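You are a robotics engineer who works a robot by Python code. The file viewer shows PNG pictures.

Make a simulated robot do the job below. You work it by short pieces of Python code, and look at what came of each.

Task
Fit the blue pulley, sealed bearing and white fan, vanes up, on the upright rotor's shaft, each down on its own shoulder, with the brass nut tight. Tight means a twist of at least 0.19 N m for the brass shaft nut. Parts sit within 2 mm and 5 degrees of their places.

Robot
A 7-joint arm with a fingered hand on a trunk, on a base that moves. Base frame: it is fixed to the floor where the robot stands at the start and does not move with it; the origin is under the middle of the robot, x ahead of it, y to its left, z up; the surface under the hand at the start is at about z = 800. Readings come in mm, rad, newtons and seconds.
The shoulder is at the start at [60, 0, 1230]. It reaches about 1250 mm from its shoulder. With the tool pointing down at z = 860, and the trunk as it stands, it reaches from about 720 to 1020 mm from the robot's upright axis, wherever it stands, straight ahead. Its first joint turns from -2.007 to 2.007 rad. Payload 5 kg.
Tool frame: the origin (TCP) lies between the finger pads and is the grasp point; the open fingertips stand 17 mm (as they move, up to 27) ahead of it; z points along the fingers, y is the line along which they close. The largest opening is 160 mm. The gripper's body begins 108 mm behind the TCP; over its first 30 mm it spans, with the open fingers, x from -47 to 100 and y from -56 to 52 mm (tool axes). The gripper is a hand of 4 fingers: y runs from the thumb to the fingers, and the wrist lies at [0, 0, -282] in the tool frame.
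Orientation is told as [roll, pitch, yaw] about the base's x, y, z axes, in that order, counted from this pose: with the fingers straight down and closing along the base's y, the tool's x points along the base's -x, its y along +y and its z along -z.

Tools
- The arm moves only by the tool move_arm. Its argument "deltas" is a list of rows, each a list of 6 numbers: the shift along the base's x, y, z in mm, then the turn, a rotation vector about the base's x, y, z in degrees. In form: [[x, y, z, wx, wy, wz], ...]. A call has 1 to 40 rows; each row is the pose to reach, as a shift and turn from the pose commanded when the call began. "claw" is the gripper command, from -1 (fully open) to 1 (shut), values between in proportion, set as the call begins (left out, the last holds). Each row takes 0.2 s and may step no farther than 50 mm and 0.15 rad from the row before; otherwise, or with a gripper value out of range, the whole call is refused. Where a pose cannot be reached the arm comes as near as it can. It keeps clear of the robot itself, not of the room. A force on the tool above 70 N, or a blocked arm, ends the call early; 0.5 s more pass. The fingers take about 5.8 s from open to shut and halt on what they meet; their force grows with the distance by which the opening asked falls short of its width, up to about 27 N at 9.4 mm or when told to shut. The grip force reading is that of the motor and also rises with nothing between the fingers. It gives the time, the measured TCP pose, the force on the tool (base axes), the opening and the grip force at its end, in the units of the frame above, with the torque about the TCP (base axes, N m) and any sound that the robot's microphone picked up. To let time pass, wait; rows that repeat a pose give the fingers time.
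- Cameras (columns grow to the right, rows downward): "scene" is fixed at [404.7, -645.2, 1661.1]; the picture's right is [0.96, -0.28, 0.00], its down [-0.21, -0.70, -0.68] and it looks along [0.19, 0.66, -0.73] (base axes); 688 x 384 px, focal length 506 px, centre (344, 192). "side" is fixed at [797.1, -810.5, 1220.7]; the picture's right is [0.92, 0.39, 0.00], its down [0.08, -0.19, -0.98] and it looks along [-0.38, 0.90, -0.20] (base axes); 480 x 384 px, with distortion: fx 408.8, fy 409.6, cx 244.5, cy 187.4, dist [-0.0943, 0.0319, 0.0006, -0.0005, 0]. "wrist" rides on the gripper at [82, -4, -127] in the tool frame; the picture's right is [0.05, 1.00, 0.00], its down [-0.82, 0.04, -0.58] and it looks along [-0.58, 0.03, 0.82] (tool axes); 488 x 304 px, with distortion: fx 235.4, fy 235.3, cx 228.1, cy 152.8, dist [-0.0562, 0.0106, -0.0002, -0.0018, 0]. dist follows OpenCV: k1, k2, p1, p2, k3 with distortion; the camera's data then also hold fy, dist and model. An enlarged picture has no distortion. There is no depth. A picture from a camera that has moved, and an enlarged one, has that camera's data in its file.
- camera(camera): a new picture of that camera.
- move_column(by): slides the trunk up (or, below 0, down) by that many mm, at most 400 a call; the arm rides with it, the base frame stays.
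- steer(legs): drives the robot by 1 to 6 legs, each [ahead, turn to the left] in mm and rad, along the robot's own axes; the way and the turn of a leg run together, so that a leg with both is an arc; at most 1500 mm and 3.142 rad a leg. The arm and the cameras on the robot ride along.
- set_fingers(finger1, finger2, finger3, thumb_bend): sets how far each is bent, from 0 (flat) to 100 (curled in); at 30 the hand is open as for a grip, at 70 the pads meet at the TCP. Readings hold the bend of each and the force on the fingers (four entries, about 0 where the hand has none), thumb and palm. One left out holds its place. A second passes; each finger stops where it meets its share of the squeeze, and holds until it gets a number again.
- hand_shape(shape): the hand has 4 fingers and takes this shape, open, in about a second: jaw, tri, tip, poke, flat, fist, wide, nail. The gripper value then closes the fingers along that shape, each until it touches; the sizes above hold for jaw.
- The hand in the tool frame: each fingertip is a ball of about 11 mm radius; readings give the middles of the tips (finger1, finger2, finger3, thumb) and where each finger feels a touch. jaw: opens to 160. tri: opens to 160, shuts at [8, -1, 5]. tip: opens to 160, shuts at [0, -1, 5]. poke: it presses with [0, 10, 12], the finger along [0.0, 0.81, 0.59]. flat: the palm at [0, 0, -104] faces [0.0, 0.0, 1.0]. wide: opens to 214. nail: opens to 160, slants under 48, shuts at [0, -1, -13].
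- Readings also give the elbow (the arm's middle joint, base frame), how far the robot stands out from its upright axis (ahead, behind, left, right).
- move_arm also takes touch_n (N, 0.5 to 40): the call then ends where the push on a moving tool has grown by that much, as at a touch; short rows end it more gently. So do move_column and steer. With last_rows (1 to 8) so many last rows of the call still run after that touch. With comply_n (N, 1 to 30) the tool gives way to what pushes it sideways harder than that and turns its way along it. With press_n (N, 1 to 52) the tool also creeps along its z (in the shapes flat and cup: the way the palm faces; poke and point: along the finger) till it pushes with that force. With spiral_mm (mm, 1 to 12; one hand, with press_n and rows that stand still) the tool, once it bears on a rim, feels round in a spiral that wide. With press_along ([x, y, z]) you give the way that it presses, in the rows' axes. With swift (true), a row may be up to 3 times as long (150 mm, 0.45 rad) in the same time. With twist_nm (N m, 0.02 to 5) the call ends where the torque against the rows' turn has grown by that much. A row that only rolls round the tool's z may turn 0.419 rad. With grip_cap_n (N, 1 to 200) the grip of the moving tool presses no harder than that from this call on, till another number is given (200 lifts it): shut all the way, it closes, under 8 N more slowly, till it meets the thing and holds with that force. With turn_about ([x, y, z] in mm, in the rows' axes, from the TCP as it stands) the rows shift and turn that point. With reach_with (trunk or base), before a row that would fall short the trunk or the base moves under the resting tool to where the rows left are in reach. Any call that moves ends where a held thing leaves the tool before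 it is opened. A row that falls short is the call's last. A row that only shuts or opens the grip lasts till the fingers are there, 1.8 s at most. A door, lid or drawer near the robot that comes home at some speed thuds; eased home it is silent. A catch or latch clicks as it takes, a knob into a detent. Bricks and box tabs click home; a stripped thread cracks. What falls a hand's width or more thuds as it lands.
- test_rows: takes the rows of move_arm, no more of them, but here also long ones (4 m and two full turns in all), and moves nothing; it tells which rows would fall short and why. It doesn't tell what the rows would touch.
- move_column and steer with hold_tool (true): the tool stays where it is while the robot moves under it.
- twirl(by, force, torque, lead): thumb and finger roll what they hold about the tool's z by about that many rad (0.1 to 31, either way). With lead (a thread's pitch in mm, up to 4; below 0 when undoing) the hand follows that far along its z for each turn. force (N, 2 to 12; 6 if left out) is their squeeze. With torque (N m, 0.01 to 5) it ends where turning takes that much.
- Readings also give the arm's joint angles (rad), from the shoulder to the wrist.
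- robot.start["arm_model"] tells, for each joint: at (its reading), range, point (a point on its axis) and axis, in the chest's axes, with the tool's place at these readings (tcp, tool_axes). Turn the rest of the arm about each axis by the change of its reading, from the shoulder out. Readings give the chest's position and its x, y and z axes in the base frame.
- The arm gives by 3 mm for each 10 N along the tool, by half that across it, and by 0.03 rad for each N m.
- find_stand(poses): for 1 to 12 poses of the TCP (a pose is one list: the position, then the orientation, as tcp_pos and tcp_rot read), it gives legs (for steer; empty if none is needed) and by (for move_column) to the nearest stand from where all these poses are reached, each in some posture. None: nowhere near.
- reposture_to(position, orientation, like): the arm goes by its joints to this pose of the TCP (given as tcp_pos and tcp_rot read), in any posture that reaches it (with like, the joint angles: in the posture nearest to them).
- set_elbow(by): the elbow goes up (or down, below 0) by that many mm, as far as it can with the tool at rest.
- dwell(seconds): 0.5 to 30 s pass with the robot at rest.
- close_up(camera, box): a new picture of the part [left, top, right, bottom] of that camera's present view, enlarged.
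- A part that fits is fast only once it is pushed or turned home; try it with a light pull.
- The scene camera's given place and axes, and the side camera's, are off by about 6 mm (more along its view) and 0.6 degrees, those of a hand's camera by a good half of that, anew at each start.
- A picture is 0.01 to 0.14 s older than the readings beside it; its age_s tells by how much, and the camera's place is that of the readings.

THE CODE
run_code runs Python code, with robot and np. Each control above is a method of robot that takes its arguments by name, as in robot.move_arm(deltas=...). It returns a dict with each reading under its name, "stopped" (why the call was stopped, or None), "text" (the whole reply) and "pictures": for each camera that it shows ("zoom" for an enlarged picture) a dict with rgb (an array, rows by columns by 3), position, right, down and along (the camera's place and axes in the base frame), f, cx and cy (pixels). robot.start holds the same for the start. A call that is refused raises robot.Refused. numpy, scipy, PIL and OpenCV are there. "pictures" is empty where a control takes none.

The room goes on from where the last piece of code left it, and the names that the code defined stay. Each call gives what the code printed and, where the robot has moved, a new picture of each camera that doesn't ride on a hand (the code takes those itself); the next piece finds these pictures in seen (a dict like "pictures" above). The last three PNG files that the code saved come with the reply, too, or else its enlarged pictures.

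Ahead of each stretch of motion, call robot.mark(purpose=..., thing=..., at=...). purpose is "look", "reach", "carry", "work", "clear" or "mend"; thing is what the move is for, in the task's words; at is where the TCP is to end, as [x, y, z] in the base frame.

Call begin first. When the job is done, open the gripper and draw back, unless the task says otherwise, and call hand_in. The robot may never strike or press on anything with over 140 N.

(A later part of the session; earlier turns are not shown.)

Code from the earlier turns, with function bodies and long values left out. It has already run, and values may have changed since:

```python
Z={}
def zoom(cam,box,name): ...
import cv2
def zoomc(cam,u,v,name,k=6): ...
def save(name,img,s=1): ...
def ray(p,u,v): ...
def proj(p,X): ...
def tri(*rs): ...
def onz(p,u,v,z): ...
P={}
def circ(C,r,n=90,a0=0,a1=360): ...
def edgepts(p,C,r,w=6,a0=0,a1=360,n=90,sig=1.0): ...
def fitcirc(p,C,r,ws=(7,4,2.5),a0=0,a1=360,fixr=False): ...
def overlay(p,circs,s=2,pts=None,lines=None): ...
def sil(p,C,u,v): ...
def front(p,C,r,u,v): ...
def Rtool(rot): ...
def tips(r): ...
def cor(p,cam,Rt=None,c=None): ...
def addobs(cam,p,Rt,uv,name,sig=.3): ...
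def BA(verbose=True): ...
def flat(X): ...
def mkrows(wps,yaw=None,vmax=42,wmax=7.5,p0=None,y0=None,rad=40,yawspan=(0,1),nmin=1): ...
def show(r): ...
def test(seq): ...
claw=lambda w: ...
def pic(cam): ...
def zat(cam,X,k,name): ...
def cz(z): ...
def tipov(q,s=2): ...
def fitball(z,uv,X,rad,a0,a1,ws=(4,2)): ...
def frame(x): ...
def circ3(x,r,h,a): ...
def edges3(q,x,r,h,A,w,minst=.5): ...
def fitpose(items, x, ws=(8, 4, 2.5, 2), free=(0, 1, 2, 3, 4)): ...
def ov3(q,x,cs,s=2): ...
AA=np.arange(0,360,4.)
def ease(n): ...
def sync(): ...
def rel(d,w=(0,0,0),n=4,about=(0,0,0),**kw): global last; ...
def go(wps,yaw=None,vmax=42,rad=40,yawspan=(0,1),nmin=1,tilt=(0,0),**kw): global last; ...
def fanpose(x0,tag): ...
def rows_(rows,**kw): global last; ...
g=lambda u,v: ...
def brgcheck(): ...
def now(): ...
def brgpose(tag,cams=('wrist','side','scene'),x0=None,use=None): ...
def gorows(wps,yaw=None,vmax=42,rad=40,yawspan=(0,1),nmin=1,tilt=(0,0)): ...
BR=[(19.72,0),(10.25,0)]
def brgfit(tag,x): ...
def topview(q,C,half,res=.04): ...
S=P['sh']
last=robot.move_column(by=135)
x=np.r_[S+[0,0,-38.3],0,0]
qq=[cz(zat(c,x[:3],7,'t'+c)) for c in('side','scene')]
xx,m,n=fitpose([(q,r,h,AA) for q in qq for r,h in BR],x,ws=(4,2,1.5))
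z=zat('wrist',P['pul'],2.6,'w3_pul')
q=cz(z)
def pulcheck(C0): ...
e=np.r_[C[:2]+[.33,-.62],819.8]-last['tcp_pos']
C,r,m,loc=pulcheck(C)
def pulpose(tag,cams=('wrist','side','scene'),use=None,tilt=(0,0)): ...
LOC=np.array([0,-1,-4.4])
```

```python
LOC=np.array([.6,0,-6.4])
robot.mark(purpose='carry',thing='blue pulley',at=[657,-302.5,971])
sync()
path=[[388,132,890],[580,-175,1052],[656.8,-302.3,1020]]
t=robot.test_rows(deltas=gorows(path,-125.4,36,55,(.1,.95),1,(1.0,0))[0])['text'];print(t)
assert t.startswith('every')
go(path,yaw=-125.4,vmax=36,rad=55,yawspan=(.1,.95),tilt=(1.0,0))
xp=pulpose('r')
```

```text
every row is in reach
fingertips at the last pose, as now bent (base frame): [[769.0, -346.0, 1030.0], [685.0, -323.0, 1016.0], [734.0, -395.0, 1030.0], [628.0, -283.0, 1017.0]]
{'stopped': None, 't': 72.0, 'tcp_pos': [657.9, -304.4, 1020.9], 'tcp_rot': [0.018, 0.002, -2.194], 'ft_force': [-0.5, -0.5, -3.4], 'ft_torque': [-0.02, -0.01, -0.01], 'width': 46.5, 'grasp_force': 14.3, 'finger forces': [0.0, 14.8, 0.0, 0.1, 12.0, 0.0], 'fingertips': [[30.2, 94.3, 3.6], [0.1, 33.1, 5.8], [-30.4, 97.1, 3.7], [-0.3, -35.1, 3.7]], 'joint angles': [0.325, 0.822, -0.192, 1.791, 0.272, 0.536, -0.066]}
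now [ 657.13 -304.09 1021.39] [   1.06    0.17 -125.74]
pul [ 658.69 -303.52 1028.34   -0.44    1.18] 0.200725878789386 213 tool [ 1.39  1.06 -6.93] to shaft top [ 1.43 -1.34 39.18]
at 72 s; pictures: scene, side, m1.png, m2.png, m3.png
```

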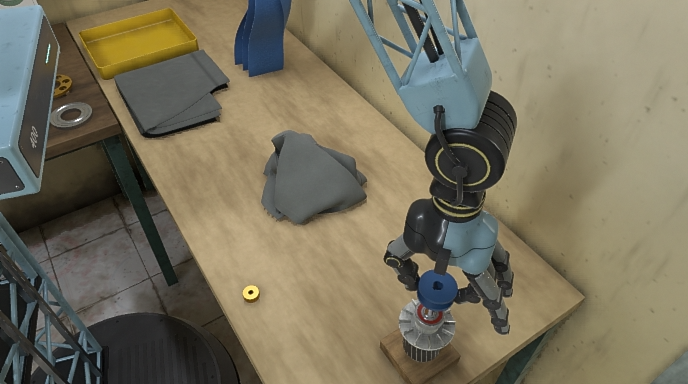

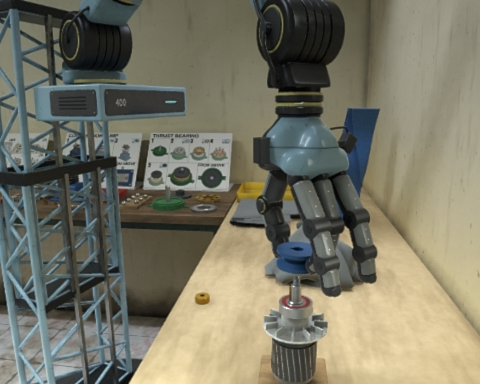

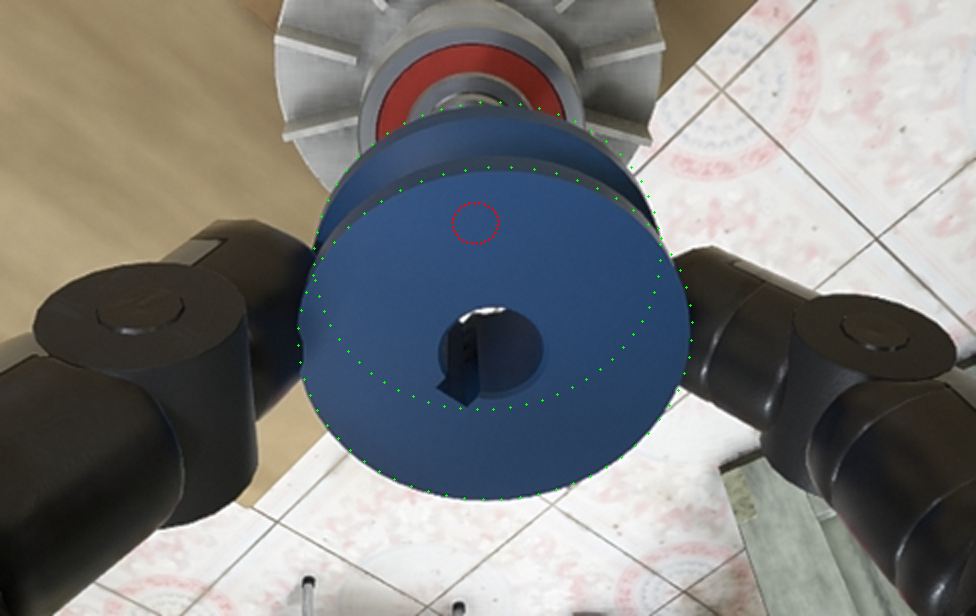

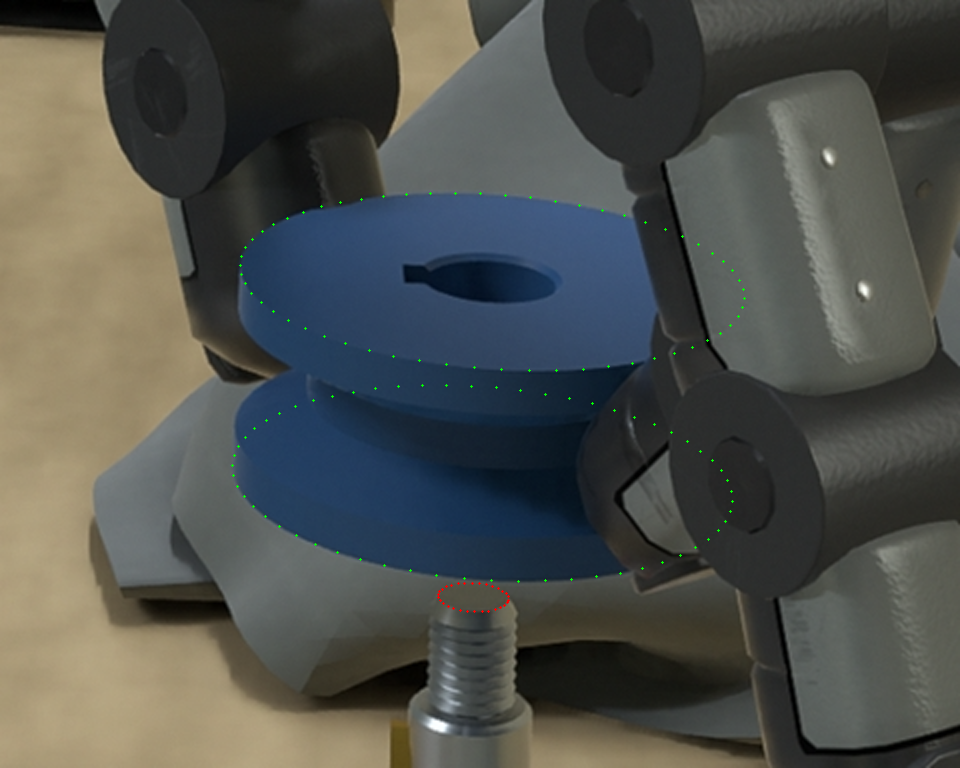

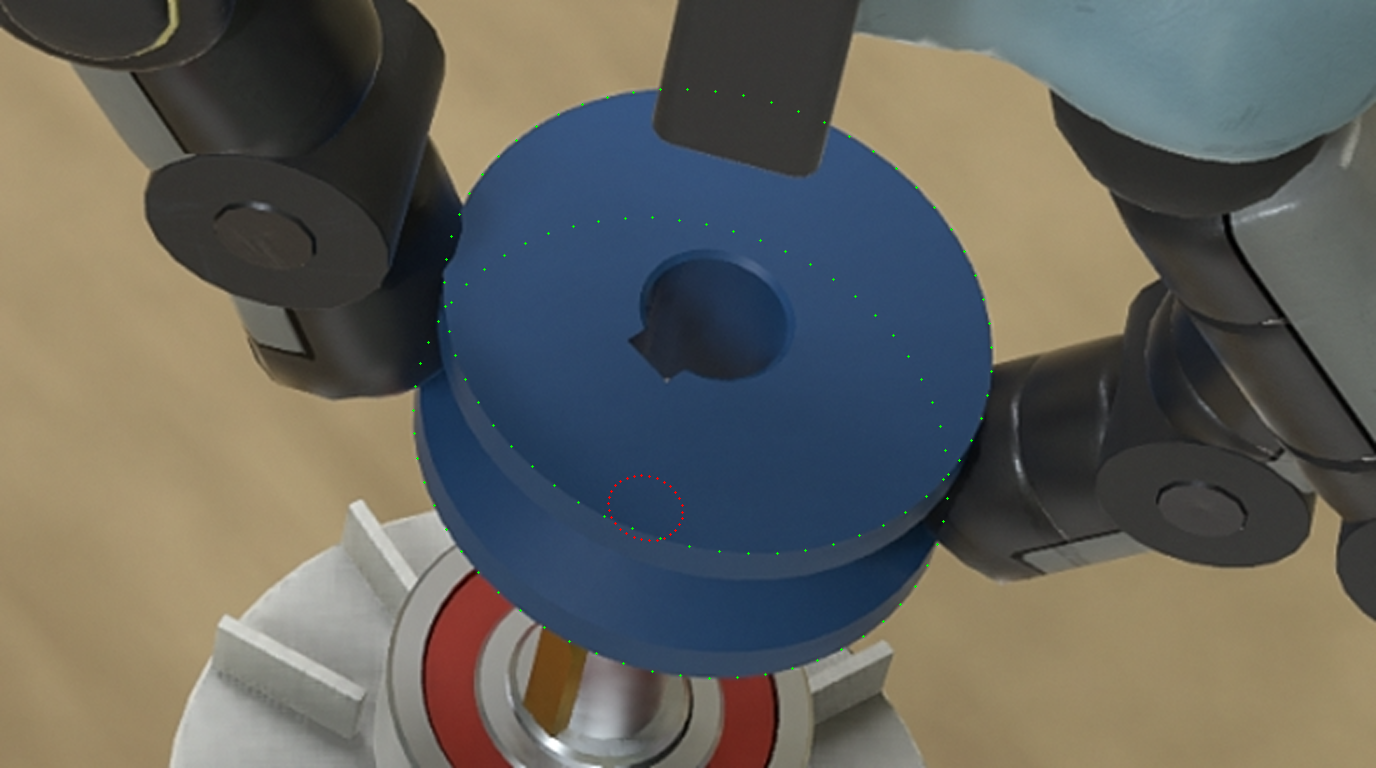

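```python
def onplane(q,u,v,x):
    o,d=ray(q,u,v);n=frame(x)[:,2];return o+d*((x[:3]-o)@n)/(d@n)
qq=[cz(Z['rsi']),cz(Z['rsc'])]
xp,m,n=fitpose([(q,28,0,AA) for q in qq],xp,ws=(3,2,1.5));print(xp[:3]-S,xp[3:],m)
M=(onplane(qq[1],628/2,341/2,xp)+onplane(qq[1],667/2,381/2,xp))/2-xp[:3];az=np.degrees(np.arctan2(M[1],M[0]))%360;print('keyway',az,np.hypot(*M[:2]))
d=S-xp[:3]
rel([d[0]*.85,d[1]*.85,-24.3],[-xp[3],-xp[4],196.5-az],n=6,about=xp[:3]-last['tcp_pos'],touch_n=3)
LOC=np.array([1,.3,-6.8])
xp=pulpose('s',use=('side','scene'))
```

```text
[ 1.47 -1.3  39.14] [-0.42  1.16] 0.10172377898069107
keyway 198.27443633732335 9.72256068796998
{'stopped': None, 't': 73.8, 'tcp_pos': [656.7, -302.0, 997.0], 'tcp_rot': [0.029, 0.021, -2.22], 'ft_force': [0.5, -0.4, -3.3], 'ft_torque': [0.02, 0.0, -0.01], 'width': 46.5, 'grasp_force': 14.1, 'finger forces': [0.0, 14.5, 0.0, 0.1, 12.1, 0.0], 'fingertips': [[30.2, 94.3, 3.6], [0.1, 33.1, 5.8], [-30.4, 97.1, 3.7], [-0.3, -35.1, 3.7]], 'joint angles': [0.351, 0.855, -0.164, 1.798, 0.302, 0.483, -0.073]}
now [ 657.22 -302.71  995.91] [   1.59    1.2  -127.16]
pul [ 657.93 -301.89 1003.4     0.21   -0.04] 0.1824145936654356 129 tool [ 1.24  0.28 -7.46] to shaft top [ 0.68  0.28 14.25]
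at 74 s; pictures: scene, side, m1.png, m2.png, m3.png
```

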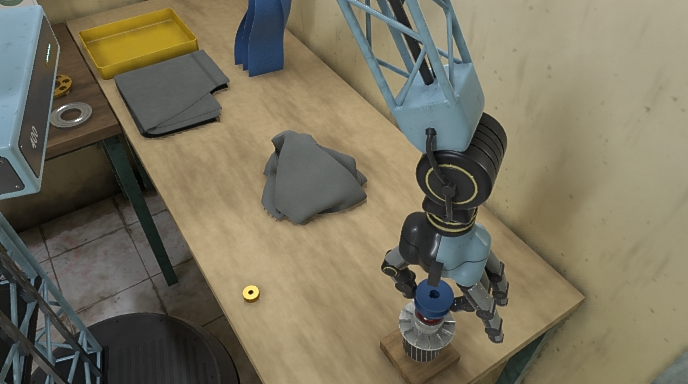

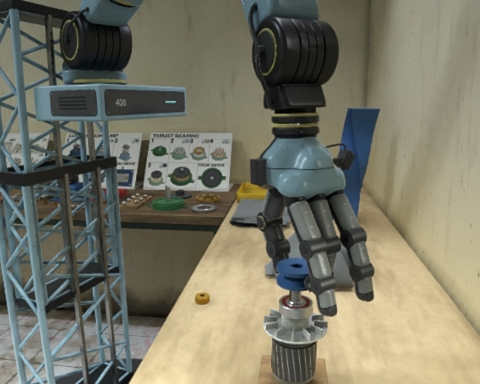

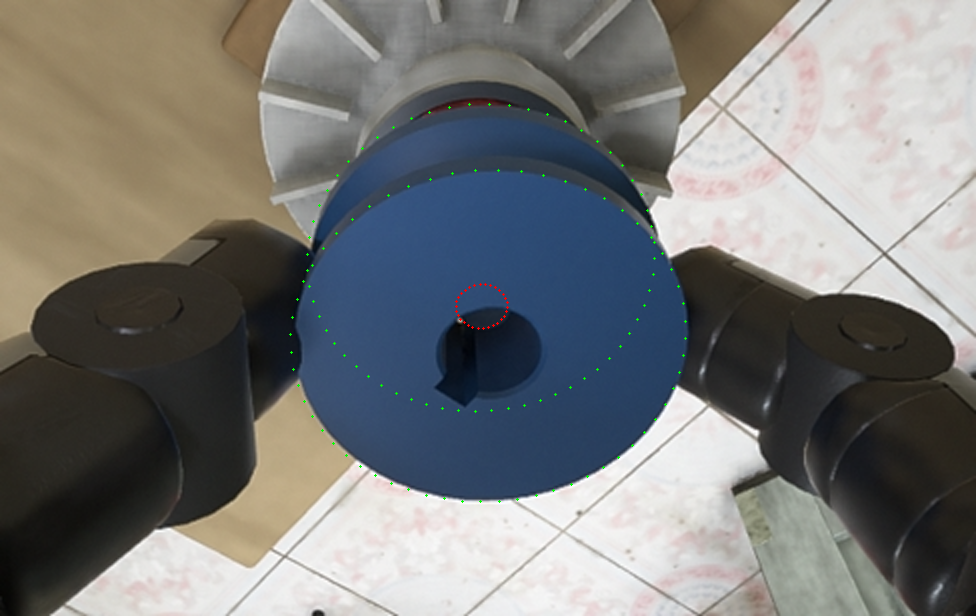

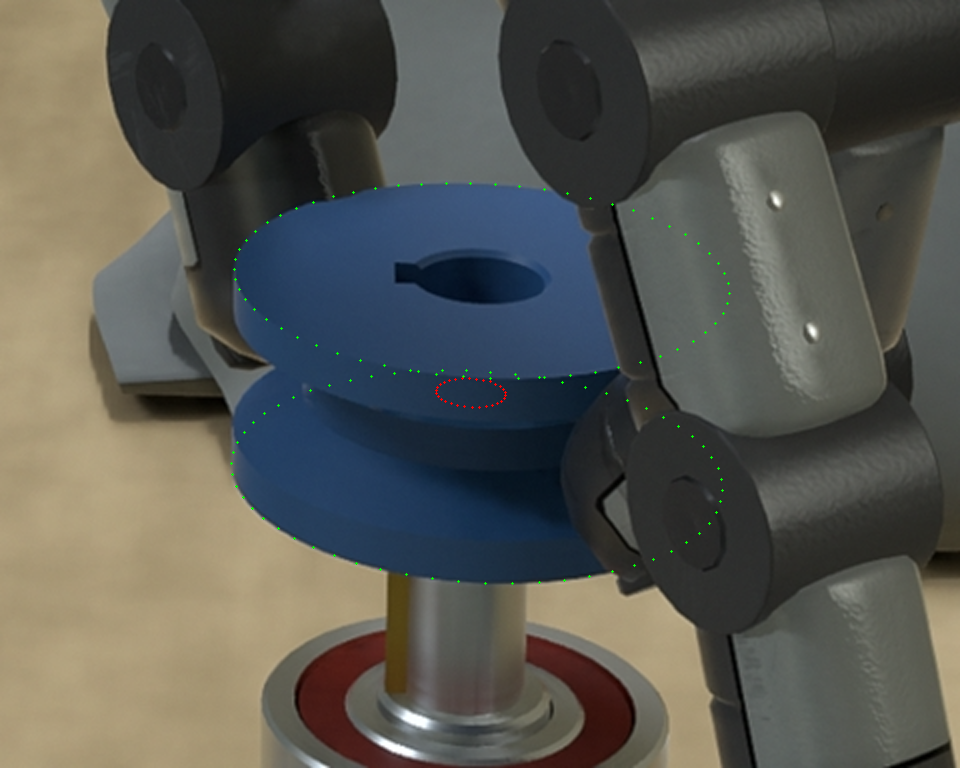

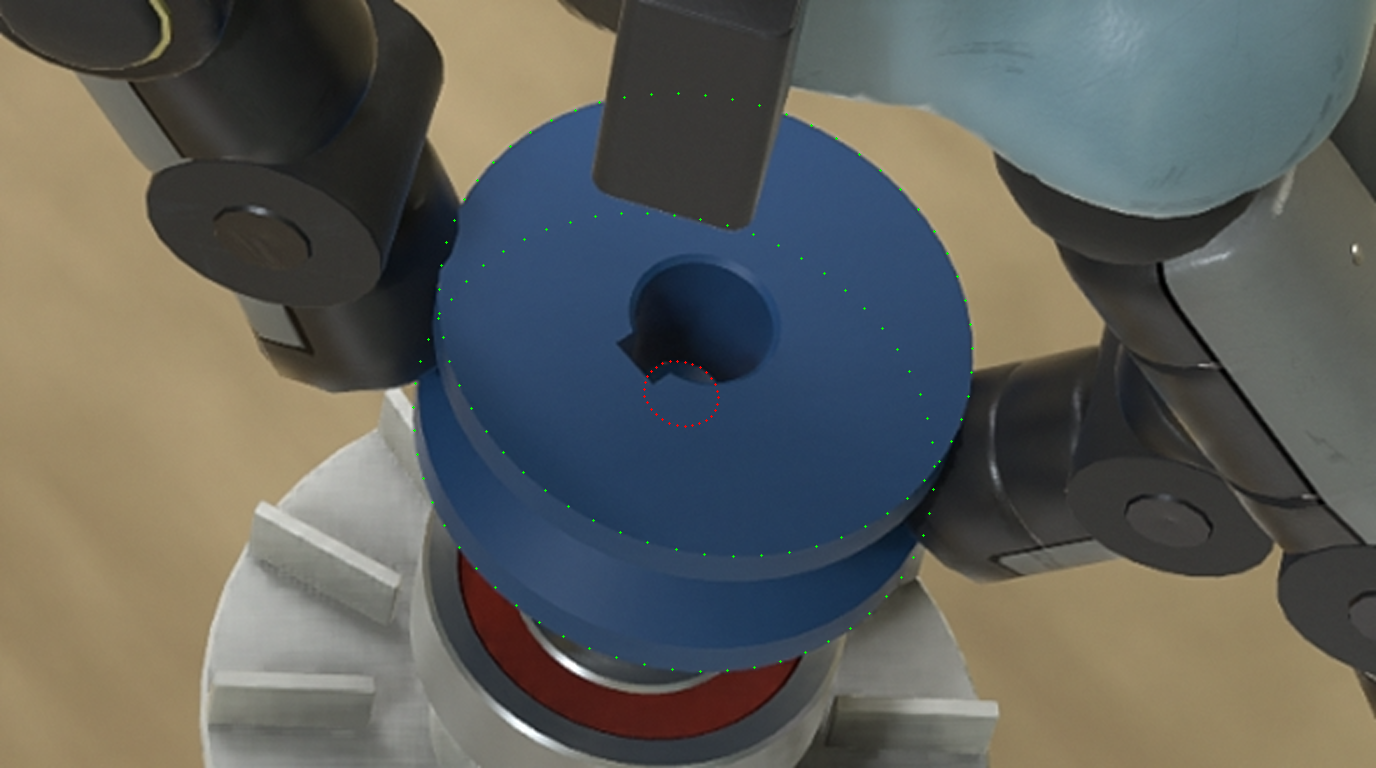

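```python
q=cz(Z['ssc']);M=(onplane(q,617/2,343/2,xp)+onplane(q,652/2,384/2,xp))/2-xp[:3];print('keyway',np.degrees(np.arctan2(M[1],M[0]))%360)
rows_([[-.5,-.25,-.5,0,0,0],[-.7,-.35,-1.3,0,0,0]]+[[-.7,-.35,-d,0,0,0] for d in (2.3,3.5,5,6.5,8,10,13,16,19,21.5,23.5,25,26.3,27.5,28.5,29.5)],touch_n=6)
xp=pulpose('u',use=('side','scene'))
```

```text
keyway 196.4791898106939
{'stopped': None, 't': 77.6, 'tcp_pos': [656.2, -303.0, 968.9], 'tcp_rot': [0.029, 0.021, -2.22], 'ft_force': [0.8, 1.5, 3.0], 'ft_torque': [0.01, 0.01, -0.05], 'width': 45.6, 'grasp_force': 14.4, 'finger forces': [0.0, 17.6, 0.1, 0.0, 14.5, 0.0], 'fingertips': [[30.2, 94.3, 3.6], [0.1, 33.1, 5.8], [-30.4, 97.1, 3.7], [-0.3, -34.8, 4.0]], 'joint angles': [0.363, 0.901, -0.148, 1.785, 0.307, 0.449, -0.082]}
['touch: [-, [0.3, 28.8, 5.9], -, [-1.1, -26.7, 2.5]]']
now [ 655.26 -303.52  968.87] [   1.6     1.3  -127.18]
pul [ 657.02 -302.56  976.76    0.35    0.41] 0.1584154131683001 122 tool [ 2.    1.04 -7.82] to shaft top [ -0.24  -0.38 -12.4 ]
at 78 s; pictures: scene, side, m1.png, m2.png, m3.png
```

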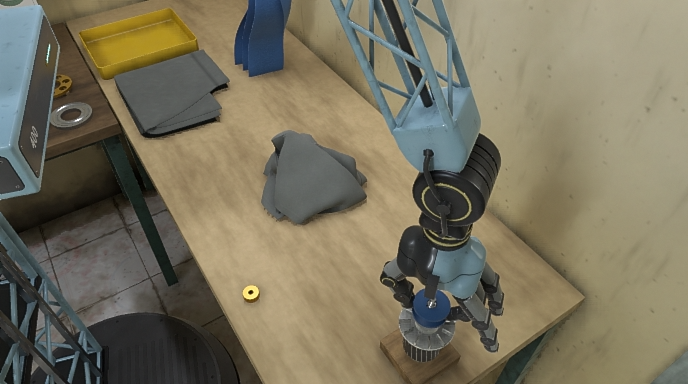

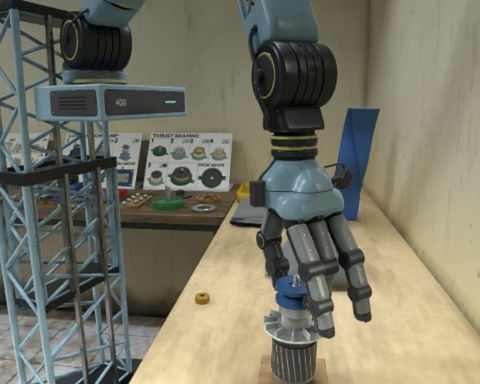

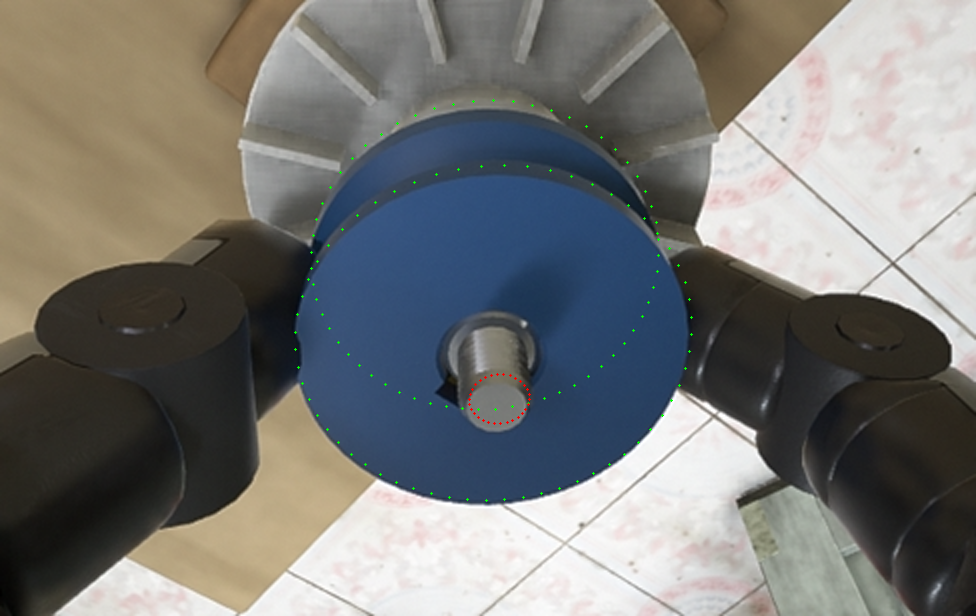

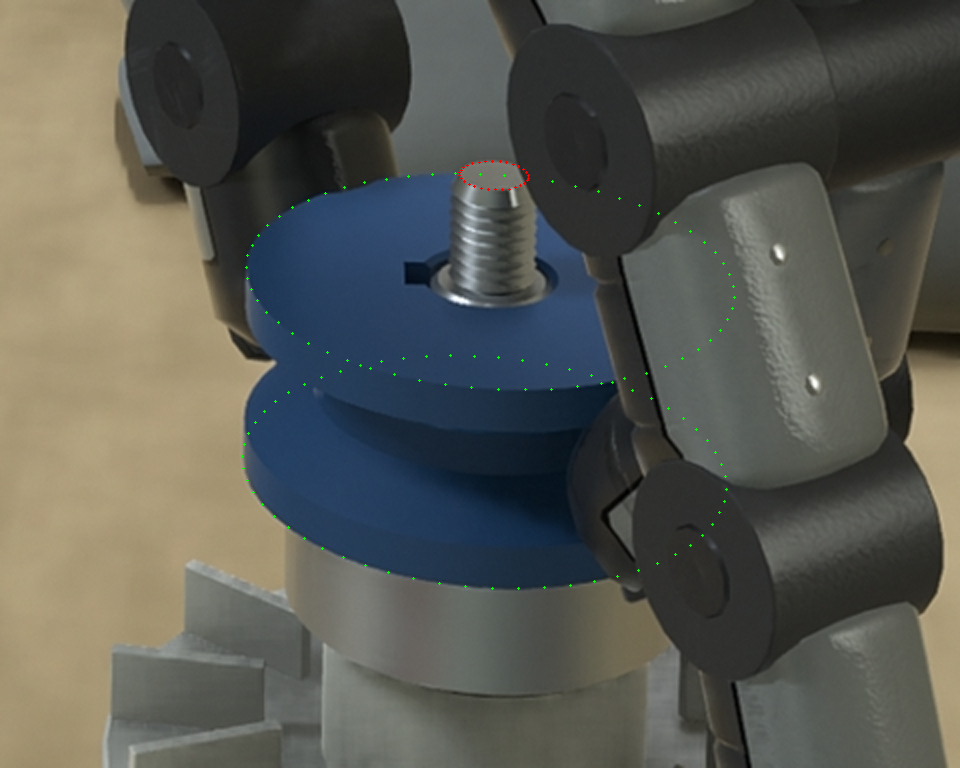

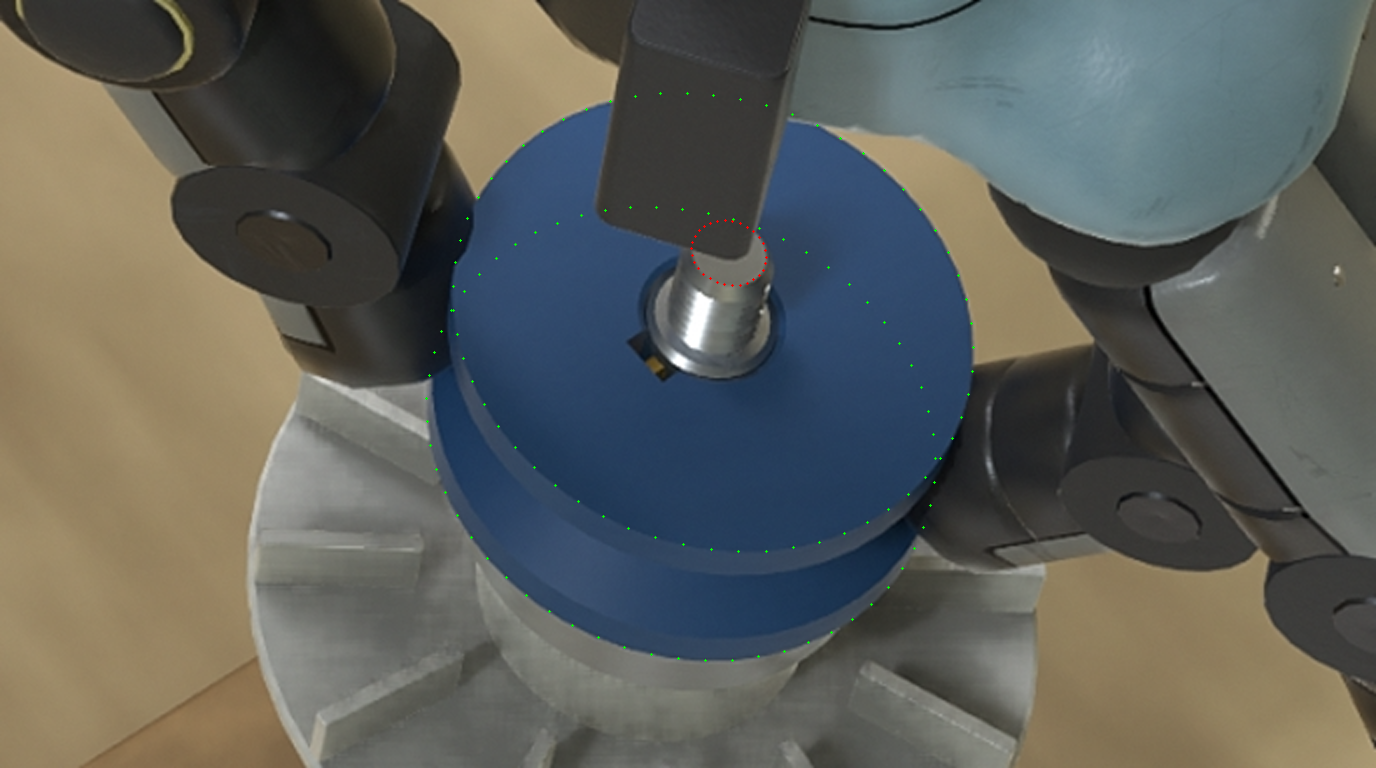

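```python
robot.mark(purpose='clear',thing='blue pulley',at=[657,-302,1025])
rows_([[0,0,.4*k,0,0,0] for k in range(1,7)],claw=claw(70))
assert last['width']>61
rel([0,0,45],n=3)
N=P['nut'].copy()
q=cz(zat('scene',N,8,'t'));C,r,m,e=fitcirc(q,N,15,ws=(4,2));print('nut',C,r,m);assert np.linalg.norm(C-N)<1
robot.mark(purpose='reach',thing='brass nut',at=[396.8,-99.7,819])
sync()
path=[[645,-294,1045],[396.8,-99.7,866]]
t=robot.test_rows(deltas=gorows(path,-88,42,30,(.25,.9),1,(1.3,0))[0])['text'];print(t)
assert t.startswith('every')
go(path,yaw=-88,rad=30,yawspan=(.25,.9),tilt=(1.3,0),claw=claw(46))
def nutcheck(C0):
    now();z=zat('wrist',C0,2.4,'t2');q=cz(z)
    C,r,m,e=fitcirc(q,C0,5.3,ws=(10,5,3,2))
    print('bore',C,r,m)
    C,r,m,e=fitcirc(q,C,15,ws=(2,1.5));save('m2',overlay(q,[(C,r)],2,pts=tips(last)))
    loc=Rtool(last['tcp_rot']).T@(C-last['tcp_pos']);print('nut',C,r,m,'tool',loc);return C,r,m,loc
N[2]=814.3
C,r,m,loc=nutcheck(N)
```

```text
{'stopped': None, 't': 80.5, 'tcp_pos': [655.6, -303.8, 969.8], 'tcp_rot': [0.029, 0.021, -2.22], 'ft_force': [-0.9, -1.0, -0.5], 'ft_torque': [0.01, 0.01, -0.03], 'width': 70.2, 'grasp_force': 0.0, 'finger forces': [0.1, 0.0, 0.1, 0.1, 0.0, 0.0], 'fingertips': [[30.6, 120.1, -10.9], [0.4, 46.6, 6.0], [-30.0, 124.2, -15.6], [-0.3, -48.3, 3.6]], 'joint angles': [0.365, 0.899, -0.148, 1.787, 0.307, 0.449, -0.082]}
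[]
{'stopped': None, 't': 81.6, 'tcp_pos': [655.8, -302.6, 1014.7], 'tcp_rot': [0.029, 0.021, -2.22], 'ft_force': [-1.1, 0.9, 0.8], 'ft_torque': [0.01, -0.01, 0.01], 'width': 70.1, 'grasp_force': 0.1, 'finger forces': [0.0, 0.0, 0.0, 0.0, 0.1, 0.0], 'fingertips': [[29.4, 114.8, -7.4], [0.4, 46.6, 6.0], [-29.7, 125.5, -14.9], [-0.3, -48.3, 3.6]], 'joint angles': [0.349, 0.824, -0.169, 1.806, 0.291, 0.504, -0.068]}
nut [396.19 -99.63 814.8 ] 15.004438142861398 0.020300642486079212
every row is in reach
fingertips at the last pose, as now bent (base frame): [[511.0, -66.0, 875.0], [443.0, -98.0, 861.0], [523.0, -126.0, 884.0], [349.0, -101.0, 861.0]]
{'stopped': None, 't': 84.5, 'tcp_pos': [396.8, -99.0, 865.8], 'tcp_rot': [0.023, -0.009, -1.538], 'ft_force': [-0.5, 0.0, 0.7], 'ft_torque': [0.02, -0.04, 0.02], 'width': 44.8, 'grasp_force': 0.1, 'finger forces': [0.0, 0.0, 0.0, 0.1, 0.0, 0.0], 'fingertips': [[29.6, 122.2, -11.6], [-0.1, 32.5, 7.3], [-29.7, 125.5, -14.9], [-0.7, -34.8, 3.8]], 'joint angles': [0.319, 0.995, 0.028, 2.454, 0.073, -0.332, -0.405]}
now [ 395.86 -100.47  866.47] [  1.33  -0.49 -88.22]
bore [395.97 -99.77 814.3 ] 5.322947616380463 0.006781170810591597
nut [396.01 -99.8  814.3 ] 15.038483144818672 0.09520481491942334 tool [ 1.1  -1.05 52.15]
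at 84 s; pictures: scene, side, m2.png
```

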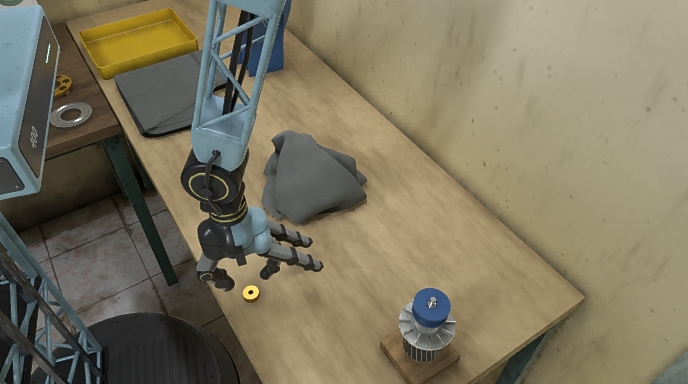

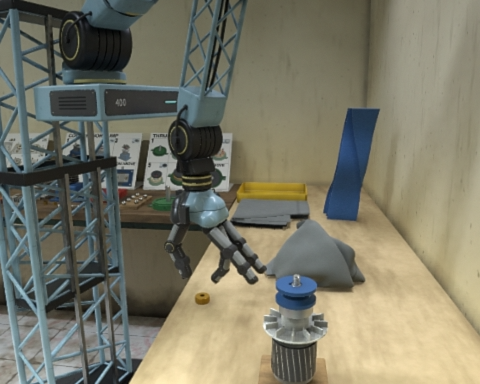

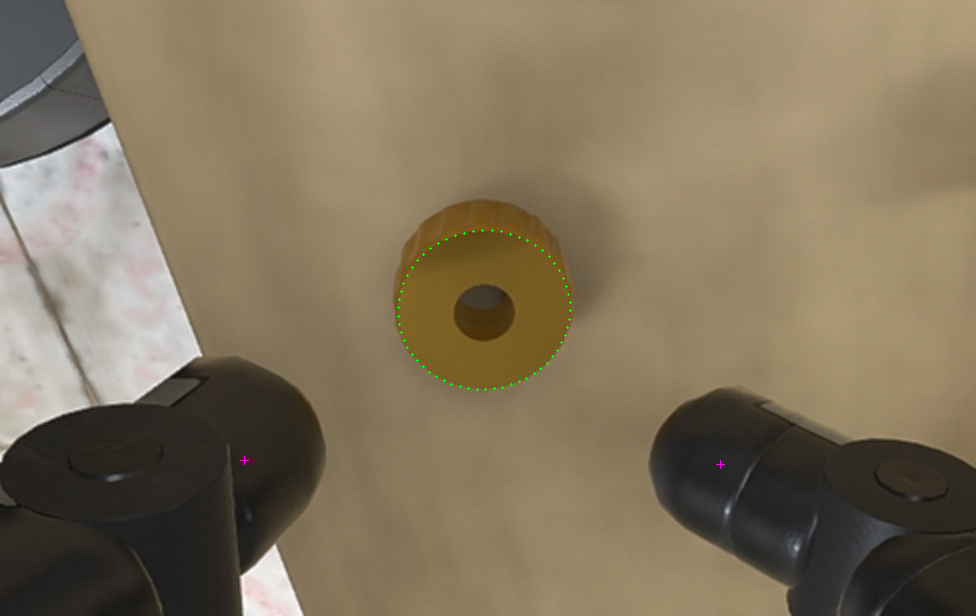

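```python
rel([.7,.6,-36],[.4,0,0],n=4)
C,r,m,loc=nutcheck(N)
assert np.linalg.norm(C-N)<3.5 and abs(r-15)<.4
e=np.r_[C[:2]+[.7,0],818.6]-last['tcp_pos'];print(e)
rows_([list(np.r_[e[:2]*min(1,u*1.6)*.8,e[2]*u])+[0,0,0] for u in(.33,.62,.8,.92,1)],touch_n=3)
C,r,m,loc=nutcheck(N)
z=zat('side',N,7,'t1');save('m1',tipov(cz(z)))
```

```text
{'stopped': None, 't': 85.7, 'tcp_pos': [397.4, -99.0, 830.1], 'tcp_rot': [0.024, 0.0, -1.54], 'ft_force': [-0.2, 0.4, 0.1], 'ft_torque': [-0.02, -0.01, 0.01], 'width': 44.8, 'grasp_force': 0.1, 'finger forces': [0.1, 0.0, 0.0, 0.0, 0.0, 0.0], 'fingertips': [[29.6, 122.2, -11.6], [-0.1, 32.5, 7.3], [-29.7, 125.5, -14.9], [-0.7, -34.8, 3.8]], 'joint angles': [0.33, 1.084, 0.033, 2.405, 0.058, -0.37, -0.401]}
now [396.73 -99.34 829.18] [  1.35   0.2  -88.17]
bore [395.86 -98.89 814.3 ] 5.298292467894377 0.006632029100818837
nut [395.88 -98.87 814.3 ] 14.899769068527453 0.07431148527436982 tool [ 0.45 -1.19 14.86]
[ -0.15   0.47 -10.58]
{'stopped': None, 't': 87.0, 'tcp_pos': [397.6, -98.9, 820.1], 'tcp_rot': [0.025, 0.0, -1.54], 'ft_force': [-0.7, 0.9, -0.6], 'ft_torque': [-0.01, 0.04, 0.0], 'width': 44.8, 'grasp_force': 0.1, 'finger forces': [0.0, 0.1, 0.0, 0.0, 0.0, 0.0], 'fingertips': [[29.6, 122.2, -11.6], [-0.1, 32.5, 7.3], [-29.7, 125.5, -14.9], [-0.7, -34.8, 3.8]], 'joint angles': [0.33, 1.108, 0.033, 2.389, 0.058, -0.379, -0.401]}
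[]
now [ 398.23 -100.41  819.67] [  1.31  -0.01 -88.17]
bore [ 396.79 -100.31  814.3 ] 5.318112716467155 0.004423330491454713
nut [ 396.76 -100.3   814.3 ] 14.982582647295885 0.05467812028408847 tool [ 0.16 -1.58  5.34]
[[1297.53  312.  ]
 [ 682.53  427.23]
 [1184.69  471.44]
 [ 291.5   345.41]]
at 87 s; pictures: scene, side, m2.png, m1.png
```

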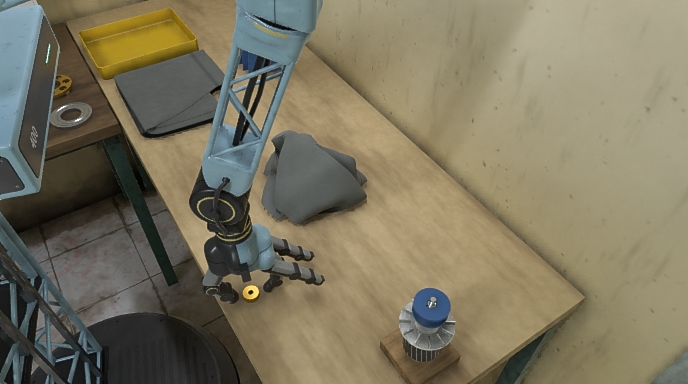

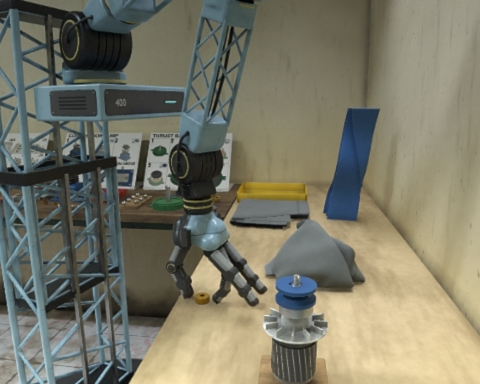

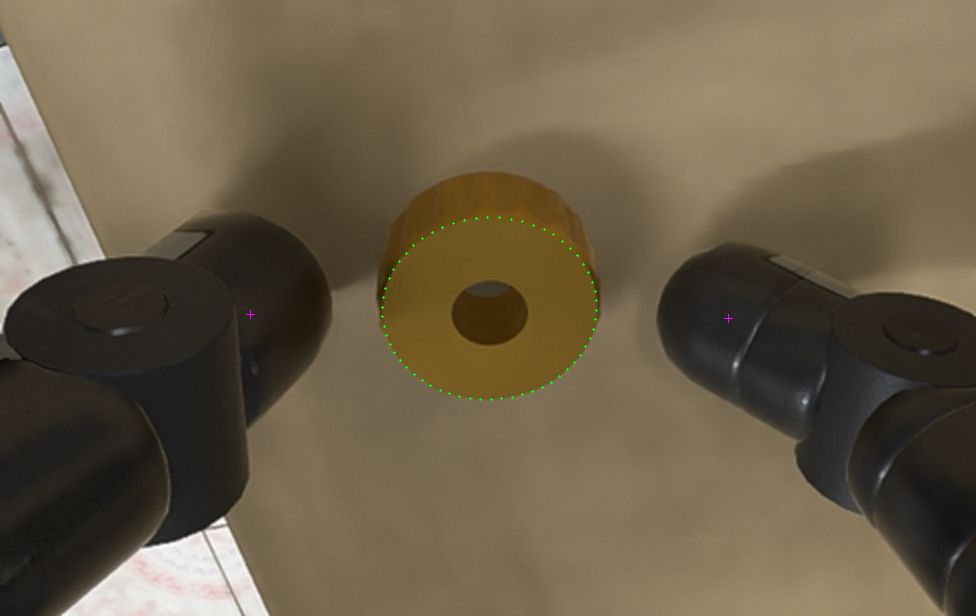

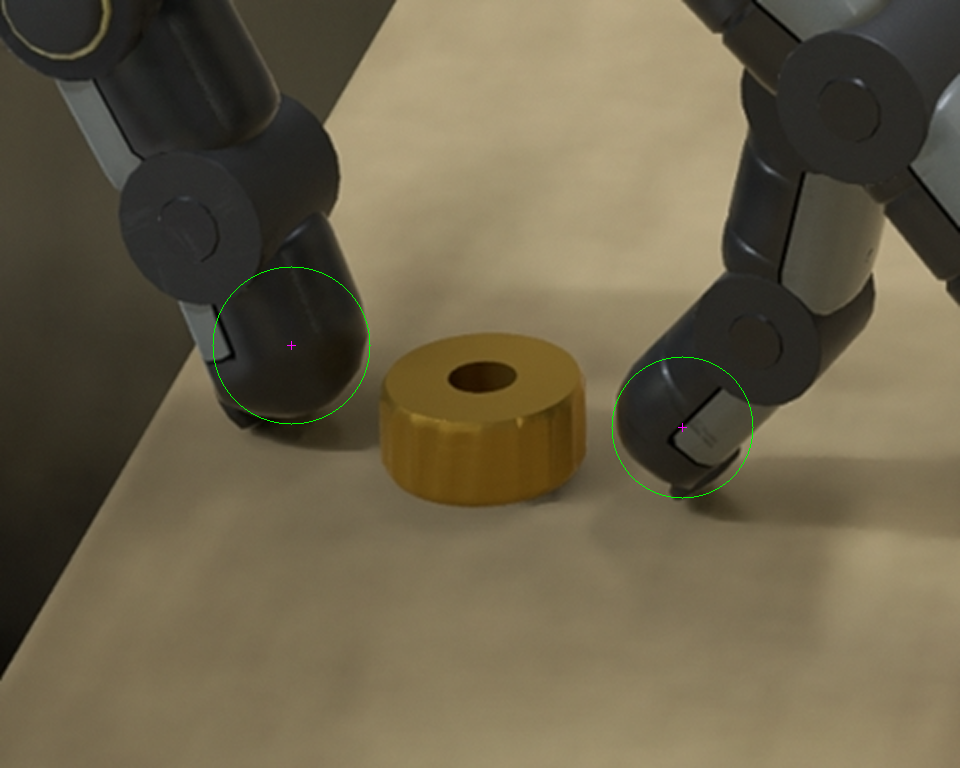

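```python
rows_([[-.5,0,-1.8,0,0,0]]*6,claw=1,grip_cap_n=13)
NUT=[(5.32,0),(15,0)]
def nutpose(tag,cams=('wrist','side','scene'),use=None,tilt=(0,0),x0=None):
    now();x0=np.r_[np.array(last['tcp_pos'])+Rtool(last['tcp_rot'])@LOC,tilt] if x0 is None else np.array(x0,float)
    Q={c:cz(zat(c,x0[:3]+[0,0,-8],{'wrist':2.6,'side':7,'scene':8}[c],tag+c[:2])) for c in cams}
    qq=[Q[c] for c in (use or cams)]
    x,m,n=fitpose([(q,5.32,0,AA) for q in qq],x0,ws=(9,5,3),free=(0,1,2))
    x,m,n=fitpose([(q,r,h,AA) for q in qq for r,h in NUT],x,ws=(4,2.5,1.5))
    print('nut',x,m,n,'tool',Rtool(last['tcp_rot']).T@(x[:3]-last['tcp_pos']),'to shaft top',x[:3]-P['sh'])
    for i,q in enumerate(Q.values()):
        img=ov3(q,x,NUT+[(16,-13)])
        for a in proj(q,circ(P['sh'],3.96,30))*2-.5: cv2.circle(img,(int(round(a[0])),int(round(a[1]))),1,(255,0,0),-1)
        save('m%d'%(i+1),img)
    return x
assert 22<last['width']<34 and last['grasp_force']>8
robot.mark(purpose='carry',thing='brass nut',at=[658.5,-302.2,1007])
rel([2,-2,26],n=6)
LOC=np.array([0,-1.3,4.8])
xn=nutpose('v',use=('side','wrist'))
```

```text
{'stopped': None, 't': 88.6, 'tcp_pos': [396.2, -99.5, 819.2], 'tcp_rot': [0.019, 0.003, -1.539], 'ft_force': [-1.7, 1.4, 4.8], 'ft_torque': [-0.05, 0.17, -0.01], 'width': 27.9, 'grasp_force': 12.9, 'finger forces': [0.0, 11.1, 0.0, 0.0, 15.3, 0.1], 'fingertips': [[29.7, 115.0, -8.2], [-0.1, 20.4, 6.9], [-30.3, 116.1, -7.7], [0.3, -28.1, 4.0]], 'joint angles': [0.328, 1.11, 0.031, 2.388, 0.059, -0.374, -0.4]}
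['mean force: [-1.78, -0.13, 5.37]', 'touch: [-, [-1.1, 12.4, 6.0], -, [0.7, -21.9, 8.2]]']
{'stopped': None, 't': 90.3, 'tcp_pos': [399.4, -101.4, 844.4], 'tcp_rot': [0.024, -0.001, -1.54], 'ft_force': [0.0, -0.6, -1.0], 'ft_torque': [0.03, 0.03, 0.02], 'width': 27.9, 'grasp_force': 13.2, 'finger forces': [0.0, 11.4, 0.0, 0.1, 11.4, 0.0], 'fingertips': [[29.9, 96.1, 4.4], [-0.1, 20.4, 6.9], [-30.4, 98.2, 3.5], [0.3, -28.1, 4.0]], 'joint angles': [0.33, 1.049, 0.031, 2.419, 0.056, -0.349, -0.398]}
now [399.48 -99.94 842.69] [  1.44   0.06 -88.13]
nut [ 396.81 -100.25  838.92    0.69   -1.25] 0.24799483630543848 278 tool [-0.23 -2.77  3.7 ] to shaft top [-260.44  201.93 -150.23]
at 90 s; pictures: scene, side, m1.png, m2.png, m3.png
```

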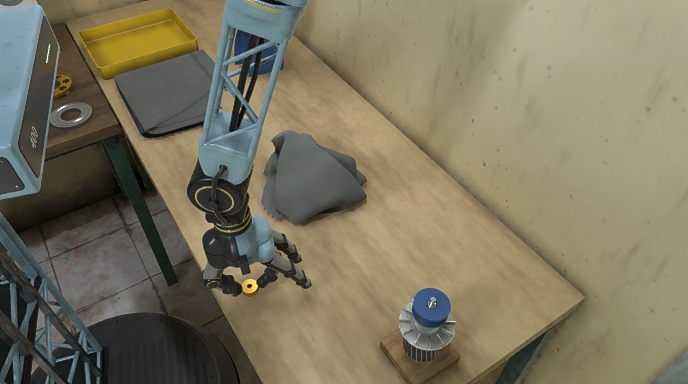

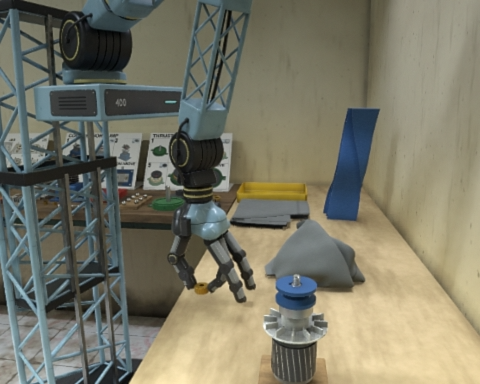

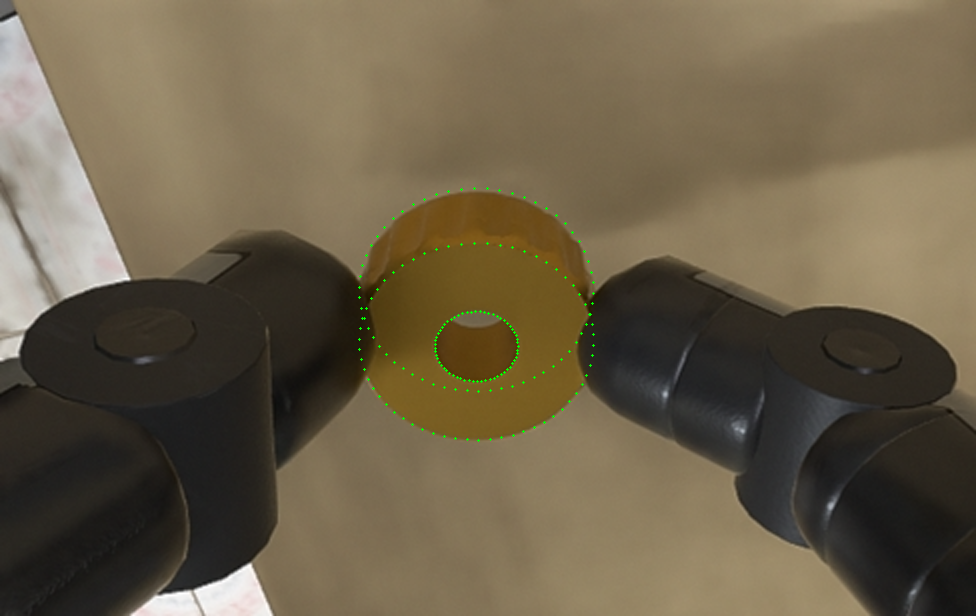

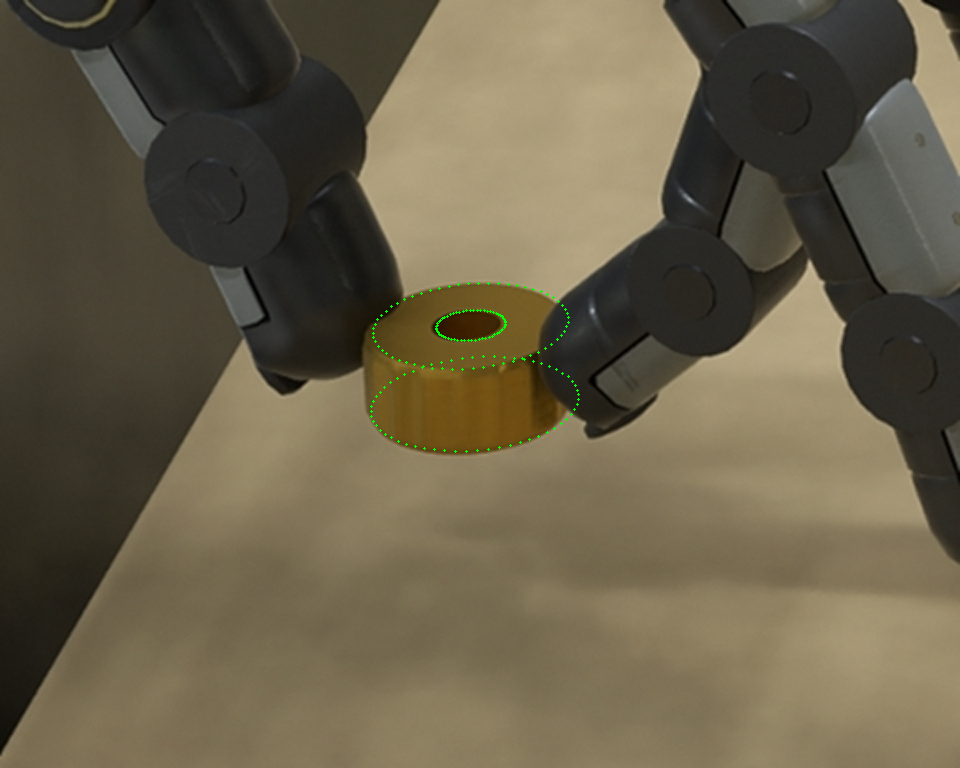

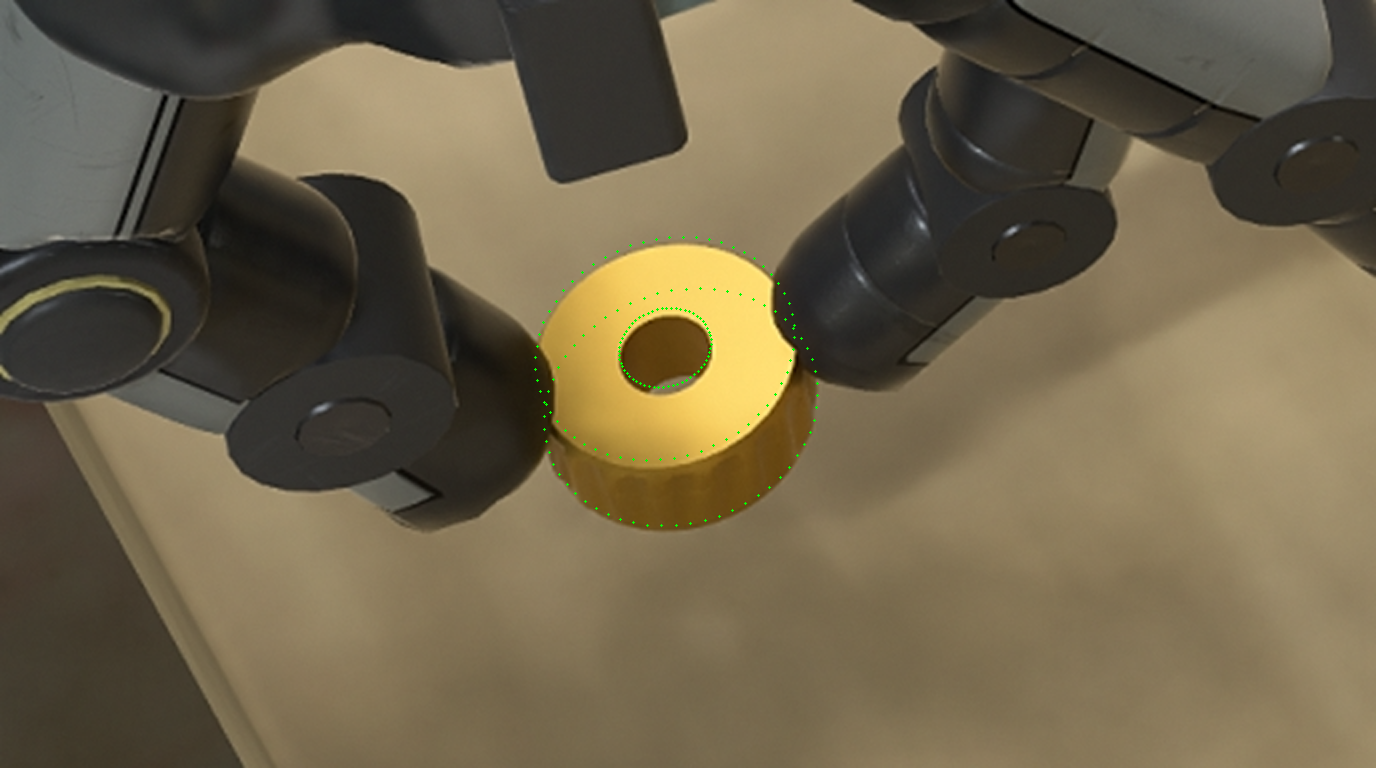

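```python
LOC=np.array([-.2,-2.8,4.3])
sync()
path=[[410,-108,880],[545,-212,1040],[659.6,-301.2,1018]]
t=robot.test_rows(deltas=gorows(path,-88,34,55,(0,1),1,(1.3,0))[0])['text'];print(t)
assert t.startswith('every')
go(path,yaw=-88,vmax=34,rad=55,tilt=(1.3,0))
xn=nutpose('x',use=('side','scene'))
```

```text
every row is in reach
fingertips at the last pose, as now bent (base frame): [[754.0, -269.0, 1017.0], [680.0, -301.0, 1013.0], [758.0, -329.0, 1017.0], [631.0, -303.0, 1014.0]]
{'stopped': None, 't': 93.7, 'tcp_pos': [659.5, -302.1, 1019.6], 'tcp_rot': [0.015, 0.004, -1.539], 'ft_force': [0.9, 0.4, 0.0], 'ft_torque': [0.02, -0.02, -0.05], 'width': 28.1, 'grasp_force': 13.5, 'finger forces': [0.1, 11.4, 0.0, 0.1, 11.3, 0.0], 'fingertips': [[29.9, 96.1, 4.4], [-0.1, 20.4, 6.9], [-30.4, 98.2, 3.5], [0.3, -28.1, 4.0]], 'joint angles': [0.48, 0.819, 0.01, 1.785, 0.007, 0.527, -0.51]}
now [ 659.59 -301.39 1019.98] [  0.93   0.23 -88.1 ]
nut [ 656.7  -302.35 1015.05    0.66   -0.55] 0.10529231405763619 306 tool [-0.89 -3.    4.88] to shaft top [-0.55 -0.17 25.89]
at 94 s; pictures: scene, side, m1.png, m2.png, m3.png
```

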